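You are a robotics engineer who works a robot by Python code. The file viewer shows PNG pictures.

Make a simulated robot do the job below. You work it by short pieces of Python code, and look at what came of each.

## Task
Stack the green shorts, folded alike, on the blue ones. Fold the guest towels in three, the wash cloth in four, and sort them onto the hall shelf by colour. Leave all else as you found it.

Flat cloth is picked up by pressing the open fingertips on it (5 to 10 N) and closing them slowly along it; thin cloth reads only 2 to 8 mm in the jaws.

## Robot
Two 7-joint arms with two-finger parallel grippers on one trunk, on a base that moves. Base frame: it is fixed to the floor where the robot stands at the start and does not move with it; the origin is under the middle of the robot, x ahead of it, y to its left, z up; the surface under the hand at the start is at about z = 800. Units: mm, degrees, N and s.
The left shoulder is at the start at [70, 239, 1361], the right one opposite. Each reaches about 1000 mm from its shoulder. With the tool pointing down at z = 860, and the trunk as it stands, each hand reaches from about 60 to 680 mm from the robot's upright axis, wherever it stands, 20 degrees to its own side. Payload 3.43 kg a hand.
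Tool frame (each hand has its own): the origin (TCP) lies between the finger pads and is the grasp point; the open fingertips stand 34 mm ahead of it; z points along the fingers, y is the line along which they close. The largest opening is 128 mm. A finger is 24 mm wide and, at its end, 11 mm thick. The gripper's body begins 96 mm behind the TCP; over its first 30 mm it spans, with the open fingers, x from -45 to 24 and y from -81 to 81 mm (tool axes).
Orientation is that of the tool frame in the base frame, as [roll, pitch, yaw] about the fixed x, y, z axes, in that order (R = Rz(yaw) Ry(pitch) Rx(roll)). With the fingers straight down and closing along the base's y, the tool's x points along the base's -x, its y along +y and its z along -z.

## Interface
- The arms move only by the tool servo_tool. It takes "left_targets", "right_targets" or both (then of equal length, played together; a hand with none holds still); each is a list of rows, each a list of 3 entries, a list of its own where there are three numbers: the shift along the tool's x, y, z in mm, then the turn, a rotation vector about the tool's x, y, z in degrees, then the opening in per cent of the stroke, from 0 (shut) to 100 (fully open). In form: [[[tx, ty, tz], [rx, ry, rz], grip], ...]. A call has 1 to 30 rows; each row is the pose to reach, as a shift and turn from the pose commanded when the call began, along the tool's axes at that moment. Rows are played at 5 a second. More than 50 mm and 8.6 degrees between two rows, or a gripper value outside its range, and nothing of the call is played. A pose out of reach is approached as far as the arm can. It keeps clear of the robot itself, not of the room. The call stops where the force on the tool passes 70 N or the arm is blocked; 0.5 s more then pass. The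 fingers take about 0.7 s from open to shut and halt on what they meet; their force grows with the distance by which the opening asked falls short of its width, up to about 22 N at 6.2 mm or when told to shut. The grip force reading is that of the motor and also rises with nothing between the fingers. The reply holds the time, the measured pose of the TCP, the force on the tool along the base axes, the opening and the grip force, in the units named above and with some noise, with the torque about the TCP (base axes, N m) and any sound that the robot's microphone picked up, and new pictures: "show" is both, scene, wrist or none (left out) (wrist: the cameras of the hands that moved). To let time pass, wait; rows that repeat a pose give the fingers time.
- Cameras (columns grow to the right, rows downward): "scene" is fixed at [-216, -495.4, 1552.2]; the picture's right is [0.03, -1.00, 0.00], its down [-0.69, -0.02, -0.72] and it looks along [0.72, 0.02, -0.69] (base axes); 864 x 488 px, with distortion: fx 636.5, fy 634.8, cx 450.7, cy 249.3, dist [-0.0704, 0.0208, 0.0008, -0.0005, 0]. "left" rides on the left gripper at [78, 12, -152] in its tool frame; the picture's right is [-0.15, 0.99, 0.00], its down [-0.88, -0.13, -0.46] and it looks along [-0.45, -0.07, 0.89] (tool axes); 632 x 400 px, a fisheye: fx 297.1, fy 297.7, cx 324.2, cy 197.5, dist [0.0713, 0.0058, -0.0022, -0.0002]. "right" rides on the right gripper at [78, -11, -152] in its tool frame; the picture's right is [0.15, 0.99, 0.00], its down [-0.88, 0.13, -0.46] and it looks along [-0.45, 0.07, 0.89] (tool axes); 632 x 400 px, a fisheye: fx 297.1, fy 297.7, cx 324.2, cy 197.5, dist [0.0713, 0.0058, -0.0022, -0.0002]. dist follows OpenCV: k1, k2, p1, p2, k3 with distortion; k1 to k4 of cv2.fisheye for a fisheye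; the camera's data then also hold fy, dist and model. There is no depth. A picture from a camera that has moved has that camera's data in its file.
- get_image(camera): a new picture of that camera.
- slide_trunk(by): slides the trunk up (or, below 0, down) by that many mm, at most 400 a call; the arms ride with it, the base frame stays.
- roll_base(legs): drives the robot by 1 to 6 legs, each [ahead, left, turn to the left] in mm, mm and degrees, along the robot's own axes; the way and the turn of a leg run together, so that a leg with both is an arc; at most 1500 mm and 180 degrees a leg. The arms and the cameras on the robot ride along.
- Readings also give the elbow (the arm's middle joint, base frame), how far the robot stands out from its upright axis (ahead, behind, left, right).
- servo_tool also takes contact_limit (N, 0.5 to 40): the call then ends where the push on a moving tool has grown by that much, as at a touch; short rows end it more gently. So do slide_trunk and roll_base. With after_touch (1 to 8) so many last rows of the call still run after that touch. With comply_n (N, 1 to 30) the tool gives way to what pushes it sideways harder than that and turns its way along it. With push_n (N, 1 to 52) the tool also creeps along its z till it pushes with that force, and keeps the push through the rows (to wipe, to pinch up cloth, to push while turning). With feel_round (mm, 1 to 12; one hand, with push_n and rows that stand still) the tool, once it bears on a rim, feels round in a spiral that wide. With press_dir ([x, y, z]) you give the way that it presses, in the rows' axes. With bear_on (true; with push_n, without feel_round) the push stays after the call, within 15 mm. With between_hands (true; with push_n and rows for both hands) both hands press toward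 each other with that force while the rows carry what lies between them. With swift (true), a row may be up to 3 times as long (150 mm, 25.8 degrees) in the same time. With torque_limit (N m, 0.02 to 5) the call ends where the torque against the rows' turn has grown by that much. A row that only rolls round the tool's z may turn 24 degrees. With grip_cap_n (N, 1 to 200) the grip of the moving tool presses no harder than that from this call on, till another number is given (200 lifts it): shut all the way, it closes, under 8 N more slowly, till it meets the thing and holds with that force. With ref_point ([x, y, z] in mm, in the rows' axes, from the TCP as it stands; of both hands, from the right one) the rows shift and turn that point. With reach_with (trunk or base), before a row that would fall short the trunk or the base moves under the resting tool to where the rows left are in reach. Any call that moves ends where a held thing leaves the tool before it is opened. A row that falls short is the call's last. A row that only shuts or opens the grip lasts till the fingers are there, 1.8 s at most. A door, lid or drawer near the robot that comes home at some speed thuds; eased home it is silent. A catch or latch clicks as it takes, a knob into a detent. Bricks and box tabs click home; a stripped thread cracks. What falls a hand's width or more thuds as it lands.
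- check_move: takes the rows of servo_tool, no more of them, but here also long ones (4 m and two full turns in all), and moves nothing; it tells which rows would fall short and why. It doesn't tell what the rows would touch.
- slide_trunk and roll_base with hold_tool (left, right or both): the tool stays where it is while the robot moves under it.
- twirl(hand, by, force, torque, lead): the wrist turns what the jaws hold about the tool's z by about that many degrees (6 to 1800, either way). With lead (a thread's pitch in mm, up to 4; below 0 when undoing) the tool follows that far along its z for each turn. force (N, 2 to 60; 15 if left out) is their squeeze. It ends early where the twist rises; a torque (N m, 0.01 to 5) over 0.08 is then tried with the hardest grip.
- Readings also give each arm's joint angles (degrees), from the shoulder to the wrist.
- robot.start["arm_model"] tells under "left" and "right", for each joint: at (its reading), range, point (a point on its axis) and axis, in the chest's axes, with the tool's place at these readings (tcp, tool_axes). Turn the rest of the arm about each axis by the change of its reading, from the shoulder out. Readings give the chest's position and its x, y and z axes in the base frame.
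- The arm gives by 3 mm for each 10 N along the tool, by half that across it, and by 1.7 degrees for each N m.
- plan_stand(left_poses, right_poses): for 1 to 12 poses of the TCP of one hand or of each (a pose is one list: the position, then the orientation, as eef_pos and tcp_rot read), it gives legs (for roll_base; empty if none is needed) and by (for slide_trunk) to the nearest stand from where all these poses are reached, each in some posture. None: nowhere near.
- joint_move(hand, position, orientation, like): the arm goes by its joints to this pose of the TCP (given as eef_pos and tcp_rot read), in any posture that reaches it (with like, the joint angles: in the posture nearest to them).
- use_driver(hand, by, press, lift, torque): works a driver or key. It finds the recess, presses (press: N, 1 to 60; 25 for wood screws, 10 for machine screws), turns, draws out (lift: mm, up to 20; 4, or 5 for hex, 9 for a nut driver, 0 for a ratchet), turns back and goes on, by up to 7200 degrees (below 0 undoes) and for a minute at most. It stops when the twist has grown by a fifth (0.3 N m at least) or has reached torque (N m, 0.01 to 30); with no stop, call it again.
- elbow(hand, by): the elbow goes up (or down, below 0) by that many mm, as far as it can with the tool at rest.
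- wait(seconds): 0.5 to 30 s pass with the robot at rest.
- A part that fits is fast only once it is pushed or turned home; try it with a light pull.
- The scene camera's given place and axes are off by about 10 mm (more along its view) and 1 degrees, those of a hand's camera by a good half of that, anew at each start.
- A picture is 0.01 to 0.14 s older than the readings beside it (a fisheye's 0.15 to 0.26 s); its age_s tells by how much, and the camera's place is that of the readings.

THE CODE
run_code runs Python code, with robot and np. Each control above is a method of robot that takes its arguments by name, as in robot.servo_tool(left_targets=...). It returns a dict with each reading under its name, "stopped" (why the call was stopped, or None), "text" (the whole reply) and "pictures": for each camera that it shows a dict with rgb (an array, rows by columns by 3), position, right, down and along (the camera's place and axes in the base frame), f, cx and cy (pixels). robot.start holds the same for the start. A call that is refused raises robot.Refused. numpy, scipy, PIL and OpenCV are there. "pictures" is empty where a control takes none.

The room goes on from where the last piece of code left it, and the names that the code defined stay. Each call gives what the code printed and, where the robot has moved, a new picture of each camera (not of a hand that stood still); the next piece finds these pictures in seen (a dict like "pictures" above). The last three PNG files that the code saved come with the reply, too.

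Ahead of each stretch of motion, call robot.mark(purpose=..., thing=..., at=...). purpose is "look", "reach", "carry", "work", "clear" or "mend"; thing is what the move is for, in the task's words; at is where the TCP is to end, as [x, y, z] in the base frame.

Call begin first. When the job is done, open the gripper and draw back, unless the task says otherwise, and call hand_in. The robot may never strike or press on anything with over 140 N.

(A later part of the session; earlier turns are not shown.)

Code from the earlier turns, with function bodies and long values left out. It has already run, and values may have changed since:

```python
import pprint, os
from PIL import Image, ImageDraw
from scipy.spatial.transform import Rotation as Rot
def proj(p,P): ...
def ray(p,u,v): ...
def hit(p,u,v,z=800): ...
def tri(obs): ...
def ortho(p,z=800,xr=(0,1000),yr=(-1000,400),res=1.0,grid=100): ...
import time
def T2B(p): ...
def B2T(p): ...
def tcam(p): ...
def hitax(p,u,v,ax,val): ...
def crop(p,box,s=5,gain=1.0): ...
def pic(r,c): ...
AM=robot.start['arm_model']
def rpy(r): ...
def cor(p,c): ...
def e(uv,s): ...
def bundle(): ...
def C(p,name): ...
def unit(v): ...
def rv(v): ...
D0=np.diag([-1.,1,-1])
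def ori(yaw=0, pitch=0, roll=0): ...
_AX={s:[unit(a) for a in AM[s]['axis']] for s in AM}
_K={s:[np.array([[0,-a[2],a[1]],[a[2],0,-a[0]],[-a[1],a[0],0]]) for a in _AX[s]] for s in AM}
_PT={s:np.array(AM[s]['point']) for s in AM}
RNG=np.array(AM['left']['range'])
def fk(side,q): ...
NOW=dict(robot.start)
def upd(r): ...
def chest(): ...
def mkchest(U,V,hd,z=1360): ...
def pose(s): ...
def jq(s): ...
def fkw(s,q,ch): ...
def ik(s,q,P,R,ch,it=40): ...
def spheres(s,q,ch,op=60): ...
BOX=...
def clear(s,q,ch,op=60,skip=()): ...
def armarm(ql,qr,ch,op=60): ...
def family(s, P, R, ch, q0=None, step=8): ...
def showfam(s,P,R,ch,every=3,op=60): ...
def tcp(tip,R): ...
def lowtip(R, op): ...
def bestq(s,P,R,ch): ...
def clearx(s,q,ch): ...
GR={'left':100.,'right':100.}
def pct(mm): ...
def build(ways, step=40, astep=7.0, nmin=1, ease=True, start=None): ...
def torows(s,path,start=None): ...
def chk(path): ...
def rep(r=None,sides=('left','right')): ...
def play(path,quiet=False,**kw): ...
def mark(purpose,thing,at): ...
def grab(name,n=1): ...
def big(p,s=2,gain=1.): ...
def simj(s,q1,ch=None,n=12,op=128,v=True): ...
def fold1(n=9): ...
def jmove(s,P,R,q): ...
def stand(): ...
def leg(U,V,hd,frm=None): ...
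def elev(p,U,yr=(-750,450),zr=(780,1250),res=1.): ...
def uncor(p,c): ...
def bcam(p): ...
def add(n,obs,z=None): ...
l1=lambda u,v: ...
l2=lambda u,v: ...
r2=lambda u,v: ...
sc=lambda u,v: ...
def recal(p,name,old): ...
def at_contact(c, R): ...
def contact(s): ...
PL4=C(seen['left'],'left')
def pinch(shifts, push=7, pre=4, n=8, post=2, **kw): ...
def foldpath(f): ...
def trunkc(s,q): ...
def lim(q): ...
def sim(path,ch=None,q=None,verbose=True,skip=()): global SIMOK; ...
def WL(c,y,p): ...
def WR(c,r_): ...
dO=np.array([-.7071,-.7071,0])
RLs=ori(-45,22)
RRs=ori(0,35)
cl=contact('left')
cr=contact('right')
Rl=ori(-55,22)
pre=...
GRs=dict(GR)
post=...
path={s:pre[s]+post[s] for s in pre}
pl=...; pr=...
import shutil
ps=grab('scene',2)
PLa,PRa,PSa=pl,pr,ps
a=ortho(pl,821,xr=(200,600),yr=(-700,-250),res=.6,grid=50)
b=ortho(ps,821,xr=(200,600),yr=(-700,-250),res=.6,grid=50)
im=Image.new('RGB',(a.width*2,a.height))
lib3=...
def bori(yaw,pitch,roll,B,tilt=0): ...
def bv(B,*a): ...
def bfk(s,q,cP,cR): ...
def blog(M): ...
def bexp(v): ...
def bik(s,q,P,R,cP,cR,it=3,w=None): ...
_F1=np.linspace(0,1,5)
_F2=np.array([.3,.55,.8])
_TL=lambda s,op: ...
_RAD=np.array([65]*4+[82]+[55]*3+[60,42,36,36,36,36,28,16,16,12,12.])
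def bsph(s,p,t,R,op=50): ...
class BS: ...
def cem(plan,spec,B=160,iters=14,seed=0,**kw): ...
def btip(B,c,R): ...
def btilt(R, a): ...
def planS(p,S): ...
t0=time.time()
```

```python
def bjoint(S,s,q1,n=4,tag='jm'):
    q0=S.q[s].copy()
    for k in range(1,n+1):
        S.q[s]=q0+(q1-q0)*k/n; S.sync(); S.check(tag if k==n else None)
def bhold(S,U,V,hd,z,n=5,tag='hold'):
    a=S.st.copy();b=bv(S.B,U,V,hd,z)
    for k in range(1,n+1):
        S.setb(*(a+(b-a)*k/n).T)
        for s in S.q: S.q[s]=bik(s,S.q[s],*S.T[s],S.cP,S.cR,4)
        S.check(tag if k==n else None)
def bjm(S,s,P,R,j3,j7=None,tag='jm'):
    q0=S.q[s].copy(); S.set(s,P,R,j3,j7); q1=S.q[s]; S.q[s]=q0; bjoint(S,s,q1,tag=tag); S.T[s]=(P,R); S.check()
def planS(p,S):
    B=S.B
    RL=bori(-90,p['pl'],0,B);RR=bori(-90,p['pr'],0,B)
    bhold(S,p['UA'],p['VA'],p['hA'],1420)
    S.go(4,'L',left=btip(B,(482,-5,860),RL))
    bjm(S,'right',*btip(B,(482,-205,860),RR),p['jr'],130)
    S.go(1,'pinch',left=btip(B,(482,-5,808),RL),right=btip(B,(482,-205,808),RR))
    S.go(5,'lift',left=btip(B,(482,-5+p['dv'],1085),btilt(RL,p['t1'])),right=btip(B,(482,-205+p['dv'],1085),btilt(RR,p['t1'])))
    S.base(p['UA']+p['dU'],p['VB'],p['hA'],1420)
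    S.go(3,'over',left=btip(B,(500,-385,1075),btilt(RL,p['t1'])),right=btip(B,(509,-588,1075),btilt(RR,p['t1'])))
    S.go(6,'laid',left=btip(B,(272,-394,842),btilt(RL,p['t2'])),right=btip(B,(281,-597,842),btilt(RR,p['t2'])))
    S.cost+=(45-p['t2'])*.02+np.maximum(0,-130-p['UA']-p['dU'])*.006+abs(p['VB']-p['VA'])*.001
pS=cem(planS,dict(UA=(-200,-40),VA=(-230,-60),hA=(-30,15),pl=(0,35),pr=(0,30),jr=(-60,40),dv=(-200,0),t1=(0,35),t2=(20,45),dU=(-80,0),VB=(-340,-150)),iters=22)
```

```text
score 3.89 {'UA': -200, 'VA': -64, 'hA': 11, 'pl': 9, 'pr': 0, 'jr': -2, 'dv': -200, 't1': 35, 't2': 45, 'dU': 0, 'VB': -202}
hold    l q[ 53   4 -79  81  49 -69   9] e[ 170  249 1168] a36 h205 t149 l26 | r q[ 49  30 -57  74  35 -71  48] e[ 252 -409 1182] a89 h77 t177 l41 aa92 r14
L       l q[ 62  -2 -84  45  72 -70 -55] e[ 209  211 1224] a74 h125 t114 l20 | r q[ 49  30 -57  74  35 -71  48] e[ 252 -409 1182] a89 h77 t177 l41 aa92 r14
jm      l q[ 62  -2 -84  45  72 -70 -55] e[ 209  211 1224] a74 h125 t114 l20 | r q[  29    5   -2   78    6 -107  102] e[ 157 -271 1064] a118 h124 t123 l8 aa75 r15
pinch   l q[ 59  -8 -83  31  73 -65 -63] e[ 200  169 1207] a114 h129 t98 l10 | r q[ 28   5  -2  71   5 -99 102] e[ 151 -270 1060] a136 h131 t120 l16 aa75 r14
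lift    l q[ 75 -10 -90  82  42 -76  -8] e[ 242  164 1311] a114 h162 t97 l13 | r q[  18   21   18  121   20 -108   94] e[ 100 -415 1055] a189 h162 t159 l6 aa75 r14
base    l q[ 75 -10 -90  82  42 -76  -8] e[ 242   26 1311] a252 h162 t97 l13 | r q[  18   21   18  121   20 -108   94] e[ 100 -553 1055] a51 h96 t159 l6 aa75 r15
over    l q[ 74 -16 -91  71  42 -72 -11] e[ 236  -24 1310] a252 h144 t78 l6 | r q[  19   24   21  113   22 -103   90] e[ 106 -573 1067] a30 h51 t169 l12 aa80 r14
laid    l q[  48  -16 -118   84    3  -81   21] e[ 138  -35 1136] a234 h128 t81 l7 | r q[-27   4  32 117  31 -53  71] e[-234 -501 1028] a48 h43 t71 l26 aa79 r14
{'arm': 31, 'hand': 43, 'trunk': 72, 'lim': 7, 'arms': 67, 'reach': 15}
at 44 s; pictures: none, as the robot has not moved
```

```python
print(sorted(os.listdir('pics'))[-8:])
ortho(PLa,0,xr=(-900,900),yr=(-1000,800),res=2,grid=200).save('a.png')
ortho(PL4,0,xr=(-900,900),yr=(-800,1400),res=2.5,grid=200).save('b.png')
def planS(p,S):
    B=S.B
    RL=bori(-90,p['pl'],0,B);RR=bori(-90,p['pr'],0,B)
    bhold(S,p['UA'],p['VA'],p['hA'],1420)
    S.base(p['UA'],p['VA'],p['hA'],p['z'],1,None)
    bjm(S,'left',*btip(B,(482,-5,860),RL),p['jl'],0)
    bjm(S,'right',*btip(B,(482,-205,860),RR),p['jr'],130)
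    S.go(1,'pinch',left=btip(B,(482,-5,808),RL),right=btip(B,(482,-205,808),RR))
    S.go(5,'lift',left=btip(B,(482,-5+p['dv'],1085),btilt(RL,p['t1'])),right=btip(B,(482,-205+p['dv'],1085),btilt(RR,p['t1'])))
    S.base(p['UA']+p['dU'],p['VB'],p['hA'],p['z'])
    S.go(3,'over',left=btip(B,(500,-385,1075),btilt(RL,p['t1'])),right=btip(B,(509,-588,1075),btilt(RR,p['t1'])))
    S.go(6,'laid',left=btip(B,(272,-394,842),btilt(RL,p['t2'])),right=btip(B,(281,-597,842),btilt(RR,p['t2'])))
    S.cost+=(45-p['t2'])*.02+np.maximum(0,-130-p['UA']-p['dU'])*.004+abs(p['VB']-p['VA'])*.001
pS=cem(planS,dict(UA=(-230,-40),VA=(-230,-60),hA=(-30,15),z=(1400,1455),pl=(0,35),pr=(0,30),jl=(-90,0),jr=(-60,40),dv=(-200,0),t1=(0,40),t2=(20,45),dU=(-80,0),VB=(-340,-150)),iters=25)
```

```text
['076_right.json', '076_right.png', '076_scene.json', '076_scene.png', '077_scene.json', '077_scene.png', '078_scene.json', '078_scene.png']
score 1.59 {'UA': -188, 'VA': -228, 'hA': 11, 'z': 1455, 'pl': 15, 'pr': 0, 'jl': -86, 'jr': -4, 'dv': -196, 't1': 40, 't2': 45, 'dU': -1, 'VB': -213}
hold    l q[ 53  23 -78  93  56 -66   2] e[ 136  224 1183] a61 h205 t171 l46 | r q[ 53  12 -60  64  28 -75  55] e[ 285 -443 1179] a89 h77 t170 l34 aa92 r14
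jm      l q[ 61  15 -86  48  86 -63 -71] e[ 188  170 1251] a115 h127 t155 l23 | r q[ 53  12 -60  64  28 -75  55] e[ 285 -443 1214] a89 h57 t170 l34 aa118 r15
jm      l q[ 61  15 -86  48  86 -63 -71] e[ 188  170 1251] a115 h127 t155 l23 | r q[ 32 -10  -4  64  -7 -97 109] e[ 164 -320 1118] a118 h124 t85 l12 aa92 r15
pinch   l q[ 57   9 -85  34  87 -60 -80] e[ 189  125 1227] a140 h126 t140 l13 | r q[ 33 -10  -4  55  -6 -88 110] e[ 167 -322 1120] a136 h131 t87 l12 aa92 r14
lift    l q[ 70  17 -92 104  33 -65  -9] e[ 209  189 1312] a96 h167 t161 l39 | r q[  15    5    1  126   -2 -101   99] e[  76 -454 1052] a150 h169 t98 l13 aa92 r14
base    l q[ 70  17 -92 104  33 -65  -9] e[ 208  204 1312] a81 h168 t161 l39 | r q[  15    5    1  126   -2 -101   99] e[  75 -439 1052] a165 h170 t98 l13 aa92 r15
over    l q[ 68 -10 -92  79  31 -66  -7] e[ 238    9 1301] a263 h150 t95 l13 | r q[ 12  20  22 116  20 -93  88] e[  70 -564 1073] a39 h51 t148 l21 aa95 r14
laid    l q[  41   -9 -114   84   -7  -72   17] e[ 115   -3 1129] a231 h125 t87 l14 | r q[-28   4  29 113  30 -46  71] e[-234 -507 1067] a48 h43 t69 l26 aa95 r14
{'arm': 38, 'hand': 43, 'trunk': 69, 'lim': 13, 'arms': 86, 'reach': 15}
at 44 s; pictures: a.png, b.png
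```

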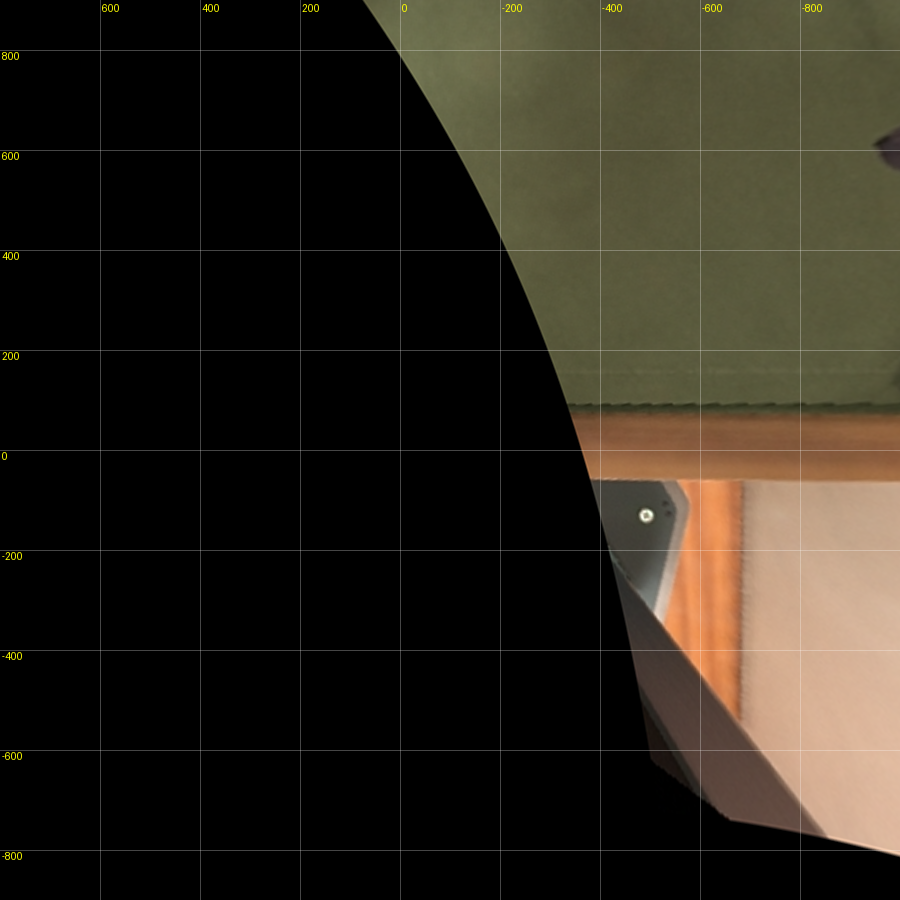

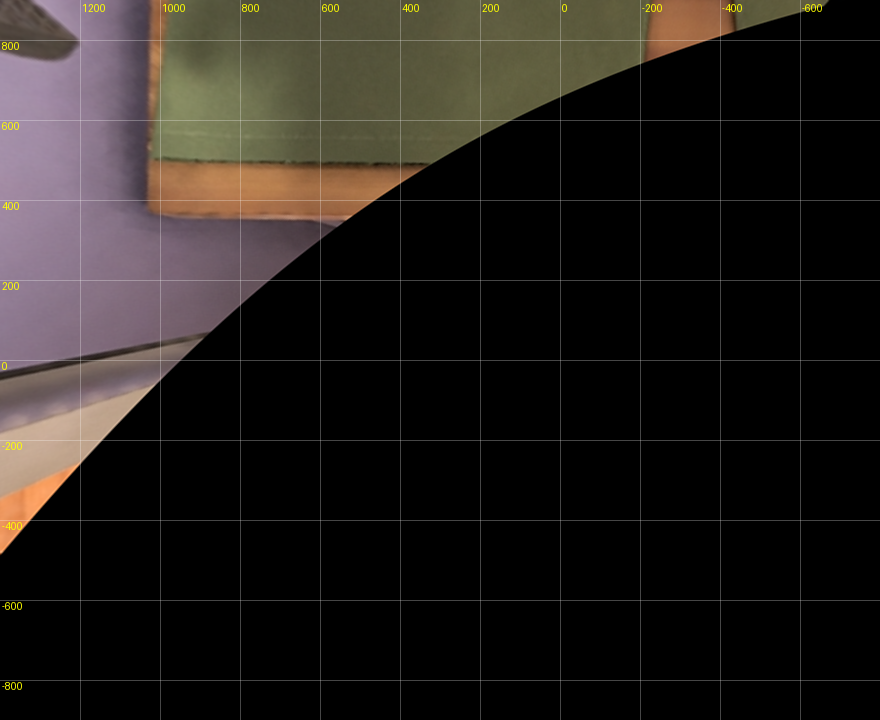

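```python
mark('reach','green shorts',pose('left')[0])
r=upd(robot.roll_base(legs=[leg(-188,-213,11)],hold_tool='both')); rep(r); print(stand())
r=upd(robot.slide_trunk(by=1453-NOW['chest position'][2])); rep(r); print(NOW['chest position'])
def solve(s,P,R,j3,j7=None,st=None):
    S=BS(1,st=st); S.set(s,np.array([P],float),np.array([R]),j3,j7); return S.q[s][0]
RLp=ori(-90,15);RRp=ori(-90,0)
PRg=at_contact([482,-203,850],RRp); qR=solve('right',PRg,RRp,-4,130); print(qR.round()); simj('right',qR,n=6,op=60)
path=build({'left':[(at_contact([482,0,850],RLp),RLp,pct(60))]}); sim(path)
```

```text
left tcp [ 401.1 -118.9  933. ] tip [ 408.4 -129.6  901.5] F [-0.4 -1.1 -0.1] op 60.4 gf 0.1 q [ 53.  21. -78.  93.  55. -67.   2.] elb [ 142.  223. 1180.] (59, 'lwall', 'elbow')
right tcp [ 609.5 -200.3  935. ] tip [ 623.7 -200.6  904.1] F [-0.3 -0.  -0.5] op 60.1 gf 0.1 q [ 52.  14. -60.  66.  29. -75.  54.] elb [ 275. -446. 1175.] (71, 'shelf', 'wrist')
stops so far: 1
[-189.1130467  -208.20553683   10.4       ]
left tcp [ 401.  -118.6  967.9] tip [ 408.3 -129.3  936.4] F [-1.2  0.4 -0.1] op 60.4 gf 0.1 q [ 53.  21. -78.  93.  55. -67.   2.] elb [ 141.  223. 1214.] (59, 'lwall', 'elbow')
right tcp [ 608.7 -199.4  969.8] tip [ 622.9 -199.7  938.9] F [ 0.5 -0.5 -0.6] op 60.1 gf 0.0 q [ 52.  14. -60.  66.  29. -75.  54.] elb [ 274. -443. 1208.] (63, 'shelf', 'body')
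stops so far: 1
[-240.2, -135.2, 1452.2]
[ 32.  -9.  -4.  64.  -6. -97. 108.]
0.0 tcp [ 605. -197.  972.] elb [ 278. -443. 1208.] (63, 'shelf', 'body') (82, 'body', 'cam')
0.17 tcp [ 599. -181.  976.] elb [ 264. -419. 1189.] (53, 'shelf', 'body') (52, 'body', 'cam')
0.33 tcp [ 590. -174.  972.] elb [ 247. -396. 1170.] (48, 'shelf', 'body') (30, 'body', 'cam')
0.5 tcp [ 574. -176.  961.] elb [ 228. -374. 1153.] (51, 'shelf', 'body') (15, 'body', 'cam')
0.67 tcp [ 552. -183.  941.] elb [ 207. -353. 1137.] (65, 'shelf', 'body') (9, 'body', 'cam')
0.83 tcp [ 520. -193.  913.] elb [ 183. -332. 1123.] (88, 'shelf', 'wrist') (12, 'body', 'cam')
1.0 tcp [ 477. -204.  881.] elb [ 158. -312. 1111.] (105, 'shelf', 'wrist') (25, 'body', 'cam')
 sim left 7 rows err 0 clear (61, 'lwall', 'elbow', 0) trunk 231 lim 36 q [ 59.  13. -81.  48.  80. -65. -69.] elb [ 187.  172. 1235.]
 arms (82, 'body', 'cam', 0)
at 49 s; pictures: scene, right, left
```

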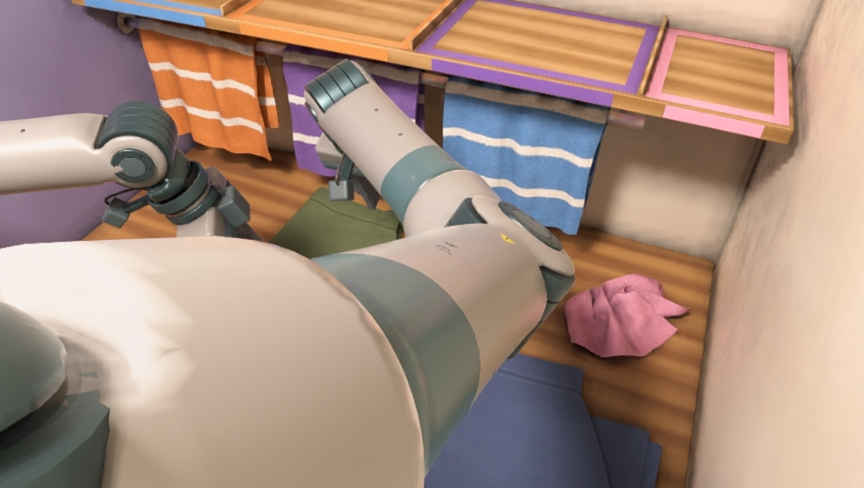

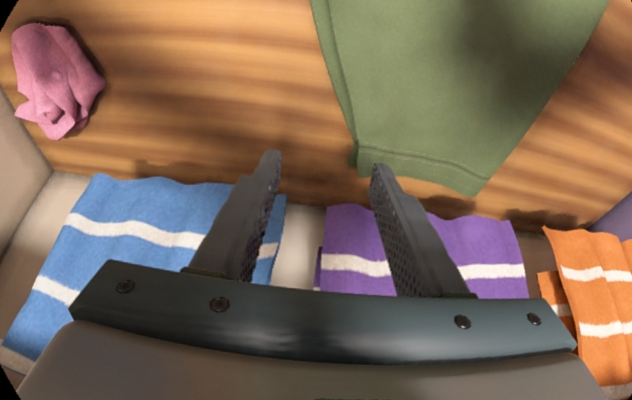

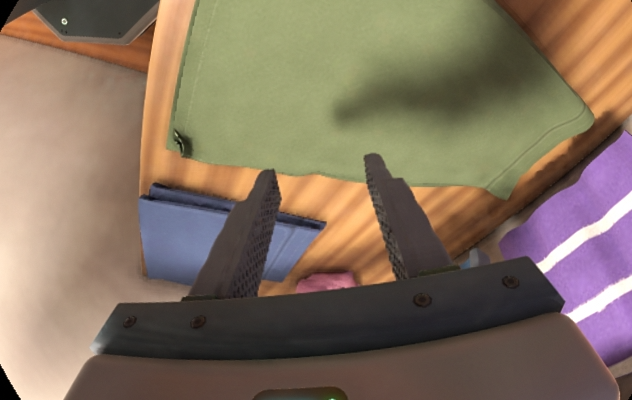

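```python
PRb=C(seen['right'],'right');PLb=C(seen['left'],'left')
W=64
path=build({'left':[(at_contact([482,4,830],RLp),RLp,pct(W))]}); sim(path)
mark('reach','green shorts',path['left'][-1][0]); r=play(path)
PRg=at_contact([482,-203,845],RRp); qR=solve('right',PRg,RRp,-4,130)
mark('reach','green shorts',PRg); r=jmove('right',PRg,RRp,qR)
pl=grab('left');pr=grab('right')
a=ortho(pl,806,xr=(330,630),yr=(-300,100),res=.55,grid=50);b=ortho(pr,806,xr=(330,630),yr=(-400,0),res=.55,grid=50)
def side(*ims):
    im=Image.new('RGB',(sum(i.width for i in ims),max(i.height for i in ims)));x=0
    for i in ims: im.paste(i,(x,0));x+=i.width
    return im
side(a,b).save('a.png')
```

```text
sim left 7 rows err 0 clear (61, 'lwall', 'elbow', 0) trunk 224 lim 34 q [ 58.  11. -80.  43.  81. -64. -73.] elb [ 187.  159. 1227.]
 arms (83, 'body', 'cam', 0)
left tcp [481.9   1.2 868.8] tip [481.9  -7.6 836. ] F [-0.9  0.3 -0.7] op 63.1 gf 0.1 q [ 57.  12. -79.  45.  79. -64. -72.] elb [ 181.  165. 1225.] (112, 'shelf', 'wrist')
left joints allow a turn about the tool's z of: [100.0, -250.0]
stops so far: 1
right tcp [ 481.5 -203.2  879.6] tip [ 481.3 -203.2  845.6] F [0.6 1.2 0. ] op 60.1 gf 0.0 q [ 32. -10.  -3.  63.  -7. -96. 108.] elb [ 157. -307. 1115.] (103, 'shelf', 'wrist')
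stops so far: 1
at 54 s; pictures: scene, right, left, a.png
```

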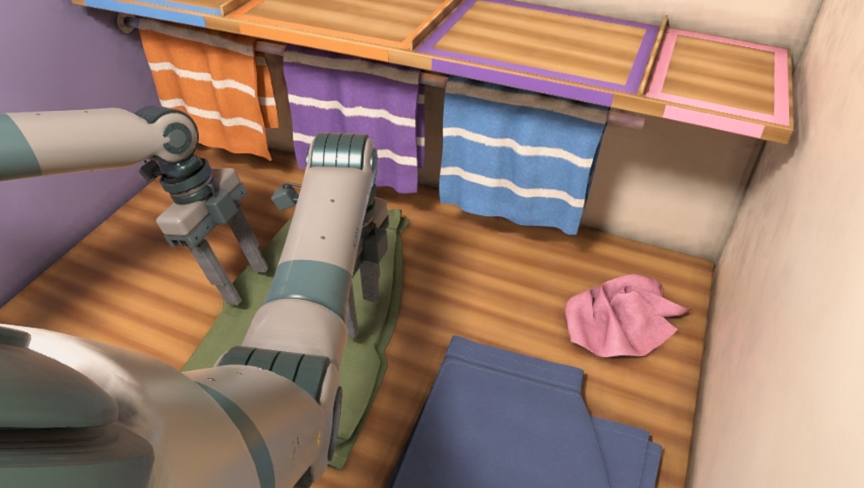

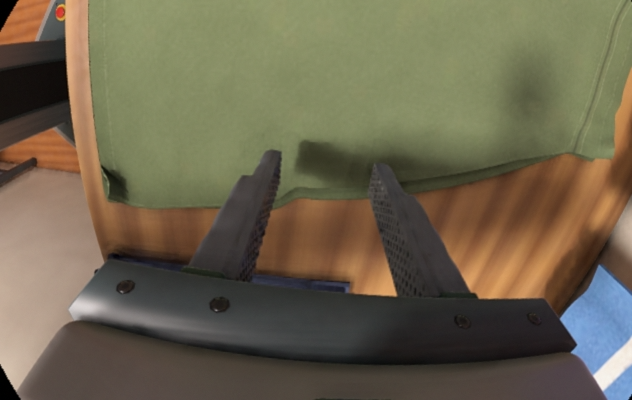

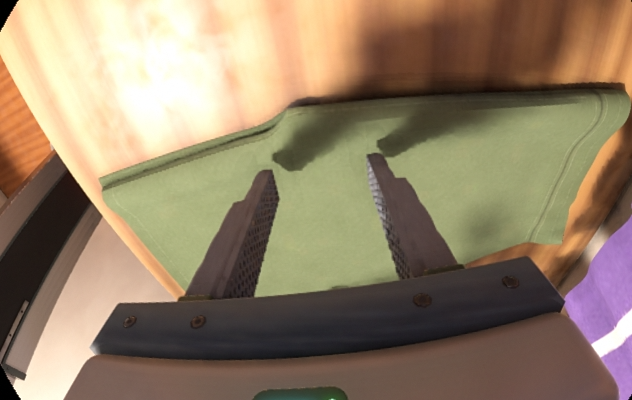

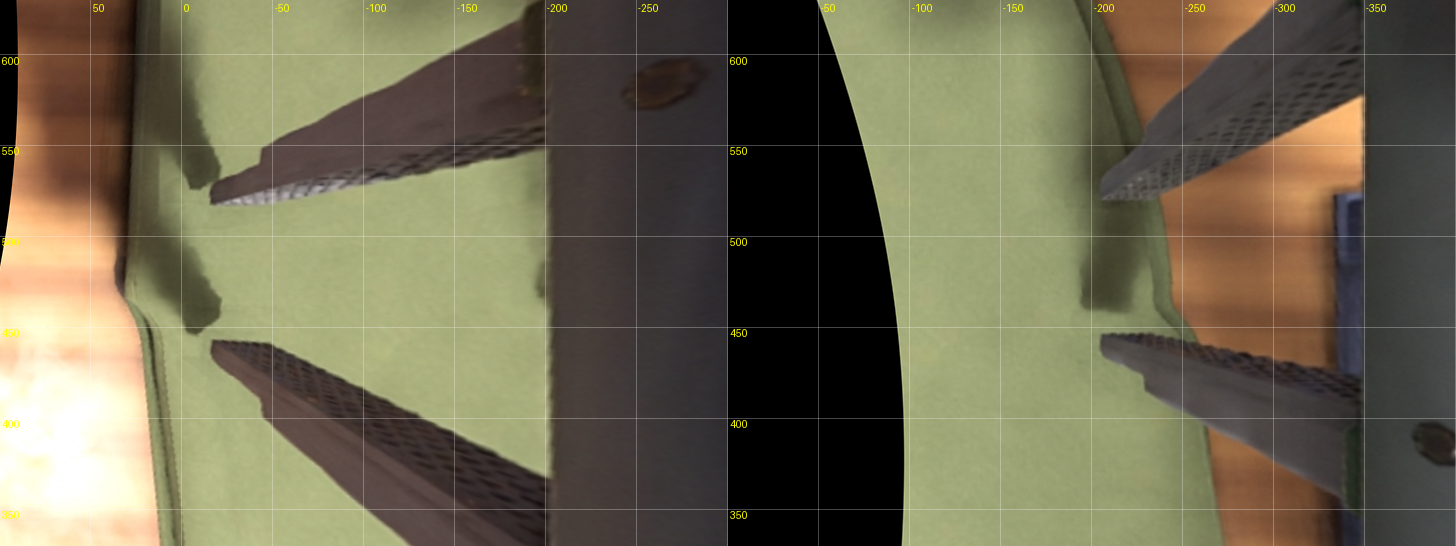

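```python
path=build({'left':[(at_contact([482,2,808],RLp),RLp,pct(W))],'right':[(at_contact([482,-205,808],RRp),RRp,pct(W))]},step=14); sim(path)
mark('reach','green shorts',path['left'][-1][0]); r=play(path); print(contact('left'),contact('right'))
mark('work','green shorts',path['left'][-1][0])
r=pinch({'left':[0,0,0],'right':[0,0,0]},push=8,pre=5,n=9,post=3); print(contact('left'),contact('right'))
```

```text
sim left 4 rows err 0 clear (111, 'shelf', 'wrist', 0) trunk 213 lim 31 q [ 56.   8. -79.  37.  80. -63. -77.] elb [ 186.  138. 1217.]
 sim right 4 rows err 0 clear (104, 'shelf', 'wrist', 0) trunk 87 lim 13 q [ 33.  -9.  -3.  56.  -6. -89. 108.] elb [ 163. -311. 1115.]
 arms (84, 'body', 'cam', 3)
left tcp [481.3  -2.3 842.7] tip [481.4 -11.2 809.9] F [0.1 0.7 0.5] op 63.1 gf 0.1 q [ 56.   9. -78.  39.  79. -62. -76.] elb [ 179.  141. 1217.] (121, 'shelf', 'wrist')
right tcp [ 481.5 -204.6  842.2] tip [ 481.6 -204.6  808.2] F [ 0.   0.2 -0.1] op 61.8 gf 0.0 q [ 32. -10.  -3.  57.  -7. -90. 108.] elb [ 158. -309. 1112.] (118, 'shelf', 'wrist')
left joints allow a turn about the tool's z of: [90.0, -250.0]
right joints allow a turn about the tool's z of: [30.0, -310.0]
stops so far: 1
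[481.44914731   0.38154455 806.74807643] [ 481.58805933 -204.56372805  808.20020714]
left tcp [483.   -3.4 840.4] tip [483.  -12.3 807.6] F [-0.4 -0.7  7.1] op 12.0 gf 16.2 q [ 55.   8. -78.  36.  79. -62. -77.] elb [ 182.  132. 1213.] (123, 'shelf', 'wrist')
right tcp [ 483.6 -202.7  839.5] tip [ 483.9 -202.6  805.5] F [-1.1  0.4  9.5] op 10.4 gf 21.6 q [ 32. -10.  -2.  56.  -7. -88. 108.] elb [ 160. -312. 1117.] (122, 'shelf', 'wrist')
left joints allow a turn about the tool's z of: [90.0, -250.0]
right joints allow a turn about the tool's z of: [30.0, -310.0]
stops so far: 1
[482.94007796  -0.70017123 804.44316904] [ 483.85670266 -202.60842501  805.5013464 ]
at 62 s; pictures: scene, right, left
```

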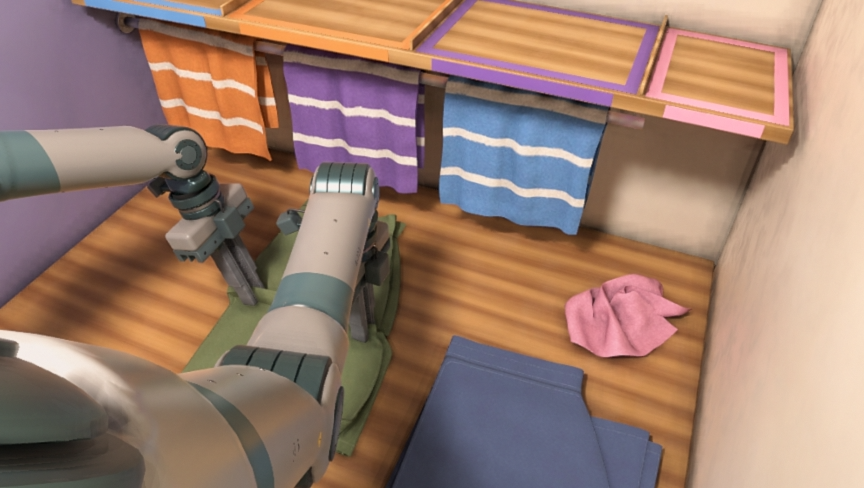

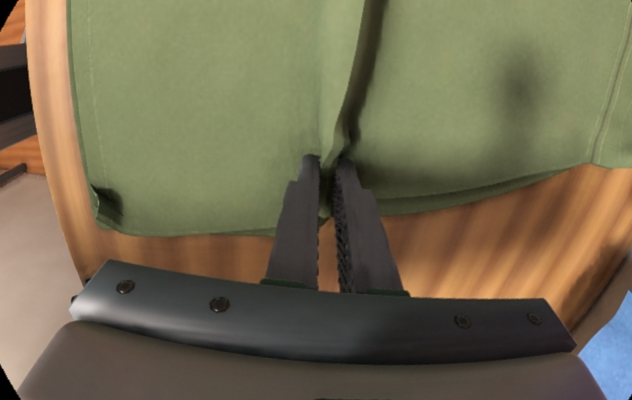

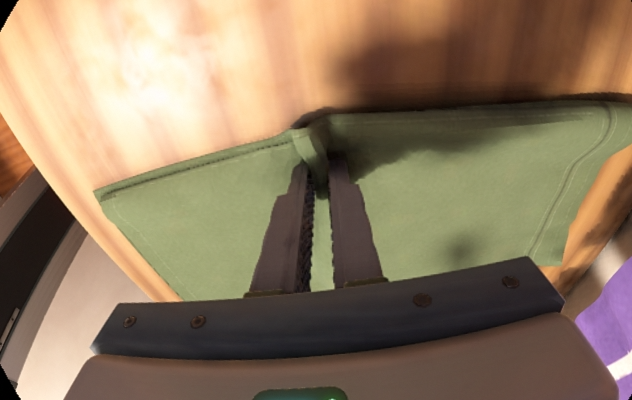

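```python
def tilt(R,a): return rv([0,-a,0])@R
def T(c,R,g=0): return (tcp(c,R),R,g)
def tip(s): P,R=pose(s); return P+34*R[:,2]
tl,tr=tip('left'),tip('right'); print(tl,tr)
yw=rv([0,0,2.5])
wl=[T([483,tl[1],900],tilt(RLp,8)),T([483,tl[1]-10,1000],tilt(RLp,24)),T([490,tl[1]-80,1085],tilt(RLp,36)),T([505,tl[1]-220,1095],tilt(RLp,40)),T([522,-395,1092],yw@tilt(RLp,40))]
wr=[T([484,tr[1],900],tilt(RRp,8)),T([484,tr[1]-10,1000],tilt(RRp,24)),T([491,tr[1]-80,1085],tilt(RRp,36)),T([509,tr[1]-220,1095],tilt(RRp,40)),T([530,-585,1092],yw@tilt(RRp,40))]
path=build({'left':wl,'right':wr},step=32); q=sim(path)
q1=jq('right')
for P,R,g in path['right']: q1,_=ik('right',q1,P,R,chest()); print(q1.round(),fkw('right',q1,chest())[0][3].round(),end=' ; ')
chk(path)
```

```text
[483.00071146 -12.28021043 807.58943919] [ 483.85670266 -202.60842501  805.5013464 ]
 sim left 20 rows err 0 clear (-3, 'lwall', 'elbow', 6) trunk 181 lim 9 q [ 64. -14. -82.  72.  27. -70. -16.] elb [ 222.  -20. 1277.]
 sim right 20 rows err 0 clear (33, 'rwall', 'wrist', 19) trunk 66 lim 10 q [ 18.  20.  22. 111.  21. -95.  83.] elb [  98. -554. 1085.]
 arms (79, 'body', 'cam', 13)
[ 32. -10.  -3.  59.  -7. -90. 108.] [ 155. -309. 1115.] ; [ 30. -10.  -3.  67.  -8. -94. 108.] [ 143. -308. 1107.] ; [ 29. -10.  -4.  75.  -9. -98. 107.] [ 135. -307. 1102.] ; [  27.  -11.   -6.   82.  -10. -100.  107.] [ 124. -307. 1096.] ; [  25.  -11.   -7.   91.  -12. -101.  107.] [ 111. -309. 1088.] ; [  24.  -10.   -9.   98.  -14. -102.  107.] [ 102. -313. 1083.] ; [  23.  -10.  -10.  103.  -15. -103.  106.] [  98. -317. 1080.] ; [  23.   -8.  -10.  109.  -14. -104.  105.] [ 101. -327. 1078.] ; [  23.   -6.   -9.  114.  -14. -105.  103.] [ 103. -341. 1076.] ; [  21.   -4.   -7.  117.  -12. -104.  102.] [  99. -359. 1070.] ; [  21.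   -2.   -5.  119.  -10. -104.  100.] [  99. -378. 1067.] ; [  20.    0.   -2.  120.   -6. -103.   99.] [  99. -398. 1065.] ; [  20.    3.    2.  121.   -3. -102.   97.] [  99. -420. 1064.] ; [  19.    6.    5.  121.    1. -101.   95.] [  97. -442. 1064.] ; [  19.    8.    9.  120.    5. -100.   93.] [  97. -463. 1065.] ; [ 18.  11.  12. 119.   8. -99.  91.] [  98. -484. 1068.] ; [ 18.  13.  15. 118.  12. -98.  89.] [  98. -505. 1072.] ; [ 18.  16.  18. 115.  16. -97.  87.] [  98. -525. 1076.] ; [ 18.  18.  21. 113.  19. -96.  85.] [  98. -544. 1082.] ; [ 18.  20.  22. 111.  21. -95.  83.] [  98. -554. 1085.] ; every row is in reach
at 62 s; pictures: scene
```

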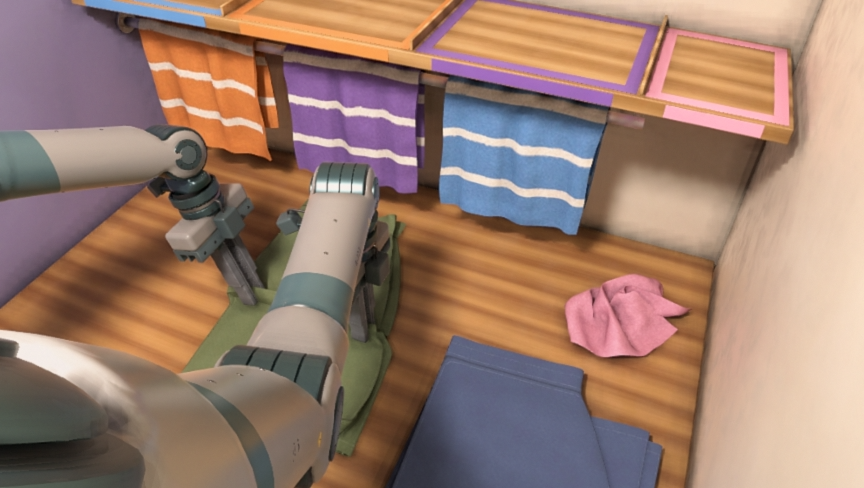

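```python
def mk(p1,d1,d2,t1,t2):
    RLq=ori(-90,p1)
    wl=[T([483,tl[1]-d1,900],tilt(ori(-90,(15+p1)/2),t1)),T([483,tl[1]-d2,1000],tilt(RLq,t2)),T([495,tl[1]-d2-80,1080],tilt(RLq,34)),T([508,tl[1]-240,1095],tilt(ori(-90,10),40)),T([522,-395,1092],yw@tilt(RLp,40))]
    wr=[T([484,tr[1]-d1,900],tilt(RRp,t1)),T([484,tr[1]-d2,1000],tilt(RRp,t2)),T([496,tr[1]-d2-80,1080],tilt(RRp,34)),T([512,tr[1]-240,1095],tilt(RRp,40)),T([530,-585,1092],yw@tilt(ori(-90,4),40))]
    return build({'left':wl,'right':wr},step=32)
for a in[(5,15,45,8,24),(0,15,45,6,18),(3,20,55,5,18)]:
    print(a); path=mk(*a); q=sim(path)
```

```text
(5, 15, 45, 8, 24)
 sim left 19 rows err 0 clear (47, 'lwall', 'elbow', 5) trunk 212 lim 10 q [ 66. -13. -85.  72.  29. -68. -13.] elb [ 229.  -17. 1292.]
 sim right 19 rows err 0 clear (52, 'rwall', 'wrist', 18) trunk 72 lim 9 q [ 18.  19.  20. 113.  15. -95.  85.] elb [  98. -546. 1082.]
 arms (49, 'body', 'cam', 6)
(0, 15, 45, 6, 18)
 sim left 19 rows err 0 clear (72, 'lwall', 'elbow', 5) trunk 215 lim 10 q [ 67. -13. -87.  72.  30. -68. -12.] elb [ 232.  -16. 1299.]
 sim right 19 rows err 0 clear (52, 'rwall', 'wrist', 18) trunk 78 lim 6 q [ 18.  19.  20. 113.  15. -95.  85.] elb [  97. -546. 1082.]
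 arms (33, 'body', 'cam', 6)
(3, 20, 55, 5, 18)
 sim left 19 rows err 0 clear (71, 'lwall', 'elbow', 5) trunk 214 lim 10 q [ 67. -13. -87.  72.  30. -68. -12.] elb [ 231.  -16. 1297.]
 sim right 19 rows err 0 clear (52, 'rwall', 'wrist', 18) trunk 80 lim 6 q [ 18.  19.  20. 113.  15. -95.  85.] elb [  98. -546. 1082.]
 arms (43, 'body', 'cam', 6)
at 62 s; pictures: none, as the robot has not moved
```

```python
full=mk(6,18,50,8,24); sim(full)
n=10
path={s:p[:n] for s,p in full.items()}
mark('carry','green shorts',tcp([282,-394,842],tilt(RLp,45)))
r=play(path)
```

```text
sim left 19 rows err 0 clear (47, 'lwall', 'elbow', 6) trunk 212 lim 10 q [ 66. -13. -85.  72.  29. -68. -13.] elb [ 229.  -17. 1291.]
 sim right 19 rows err 0 clear (52, 'rwall', 'wrist', 18) trunk 73 lim 9 q [ 18.  19.  20. 113.  15. -95.  85.] elb [  98. -546. 1082.]
 arms (52, 'body', 'cam', 7)
left tcp [ 473.5 -127.5 1099. ] tip [ 491.8 -130.8 1070.5] F [ 0.4  0.  -1.1] op 7.7 gf 20.8 q [ 67.  17. -83. 100.  39. -77. -19.] elb [ 197.  203. 1291.] (79, 'lwall', 'elbow')
right tcp [ 476.8 -322.5 1101.4] tip [ 495.1 -322.7 1072.7] F [ 0.1 -0.1 -0.9] op 9.8 gf 20.7 q [  22.   -2.   -4.  117.   -8. -107.   99.] elb [ 107. -384. 1070.] (149, 'shelf', 'finger')
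left joints allow a turn about the tool's z of: [200.0, -200.0]
right joints allow a turn about the tool's z of: [20.0, -360.0]
stops so far: 1
at 65 s; pictures: scene, right, left
```

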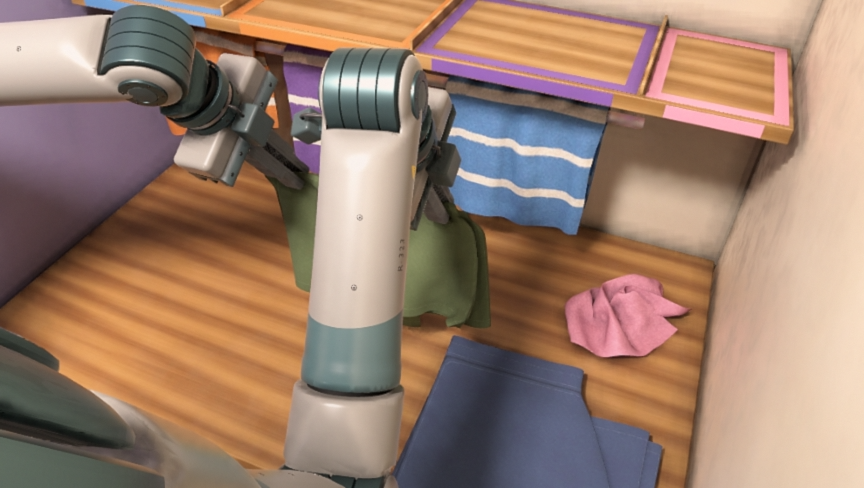

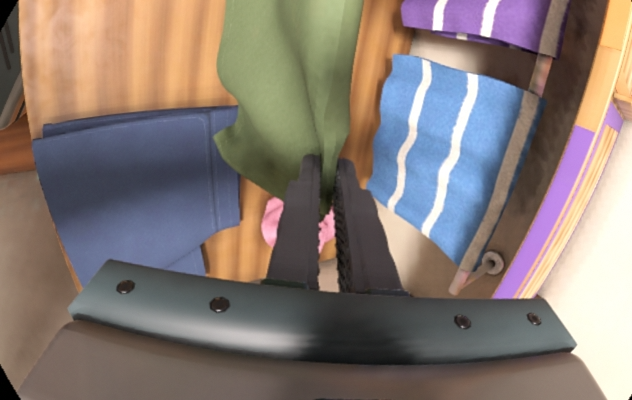

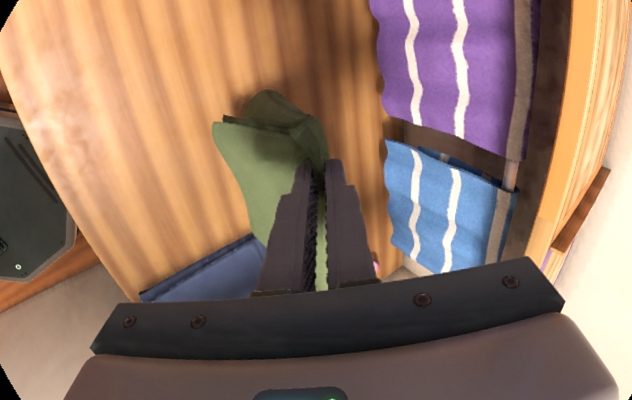

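```python
PRc=grab('right',2);PLc=grab('left',2);PSc=grab('scene',2)
ortho(PRc,821,xr=(200,600),yr=(-700,-250),res=.6,grid=50).save('a.png')
big(PRc,3,1.2).save('b.png');big(PLc,3,1.2).save('c.png')
```

```text
at 68 s; pictures: a.png, b.png, c.png
```

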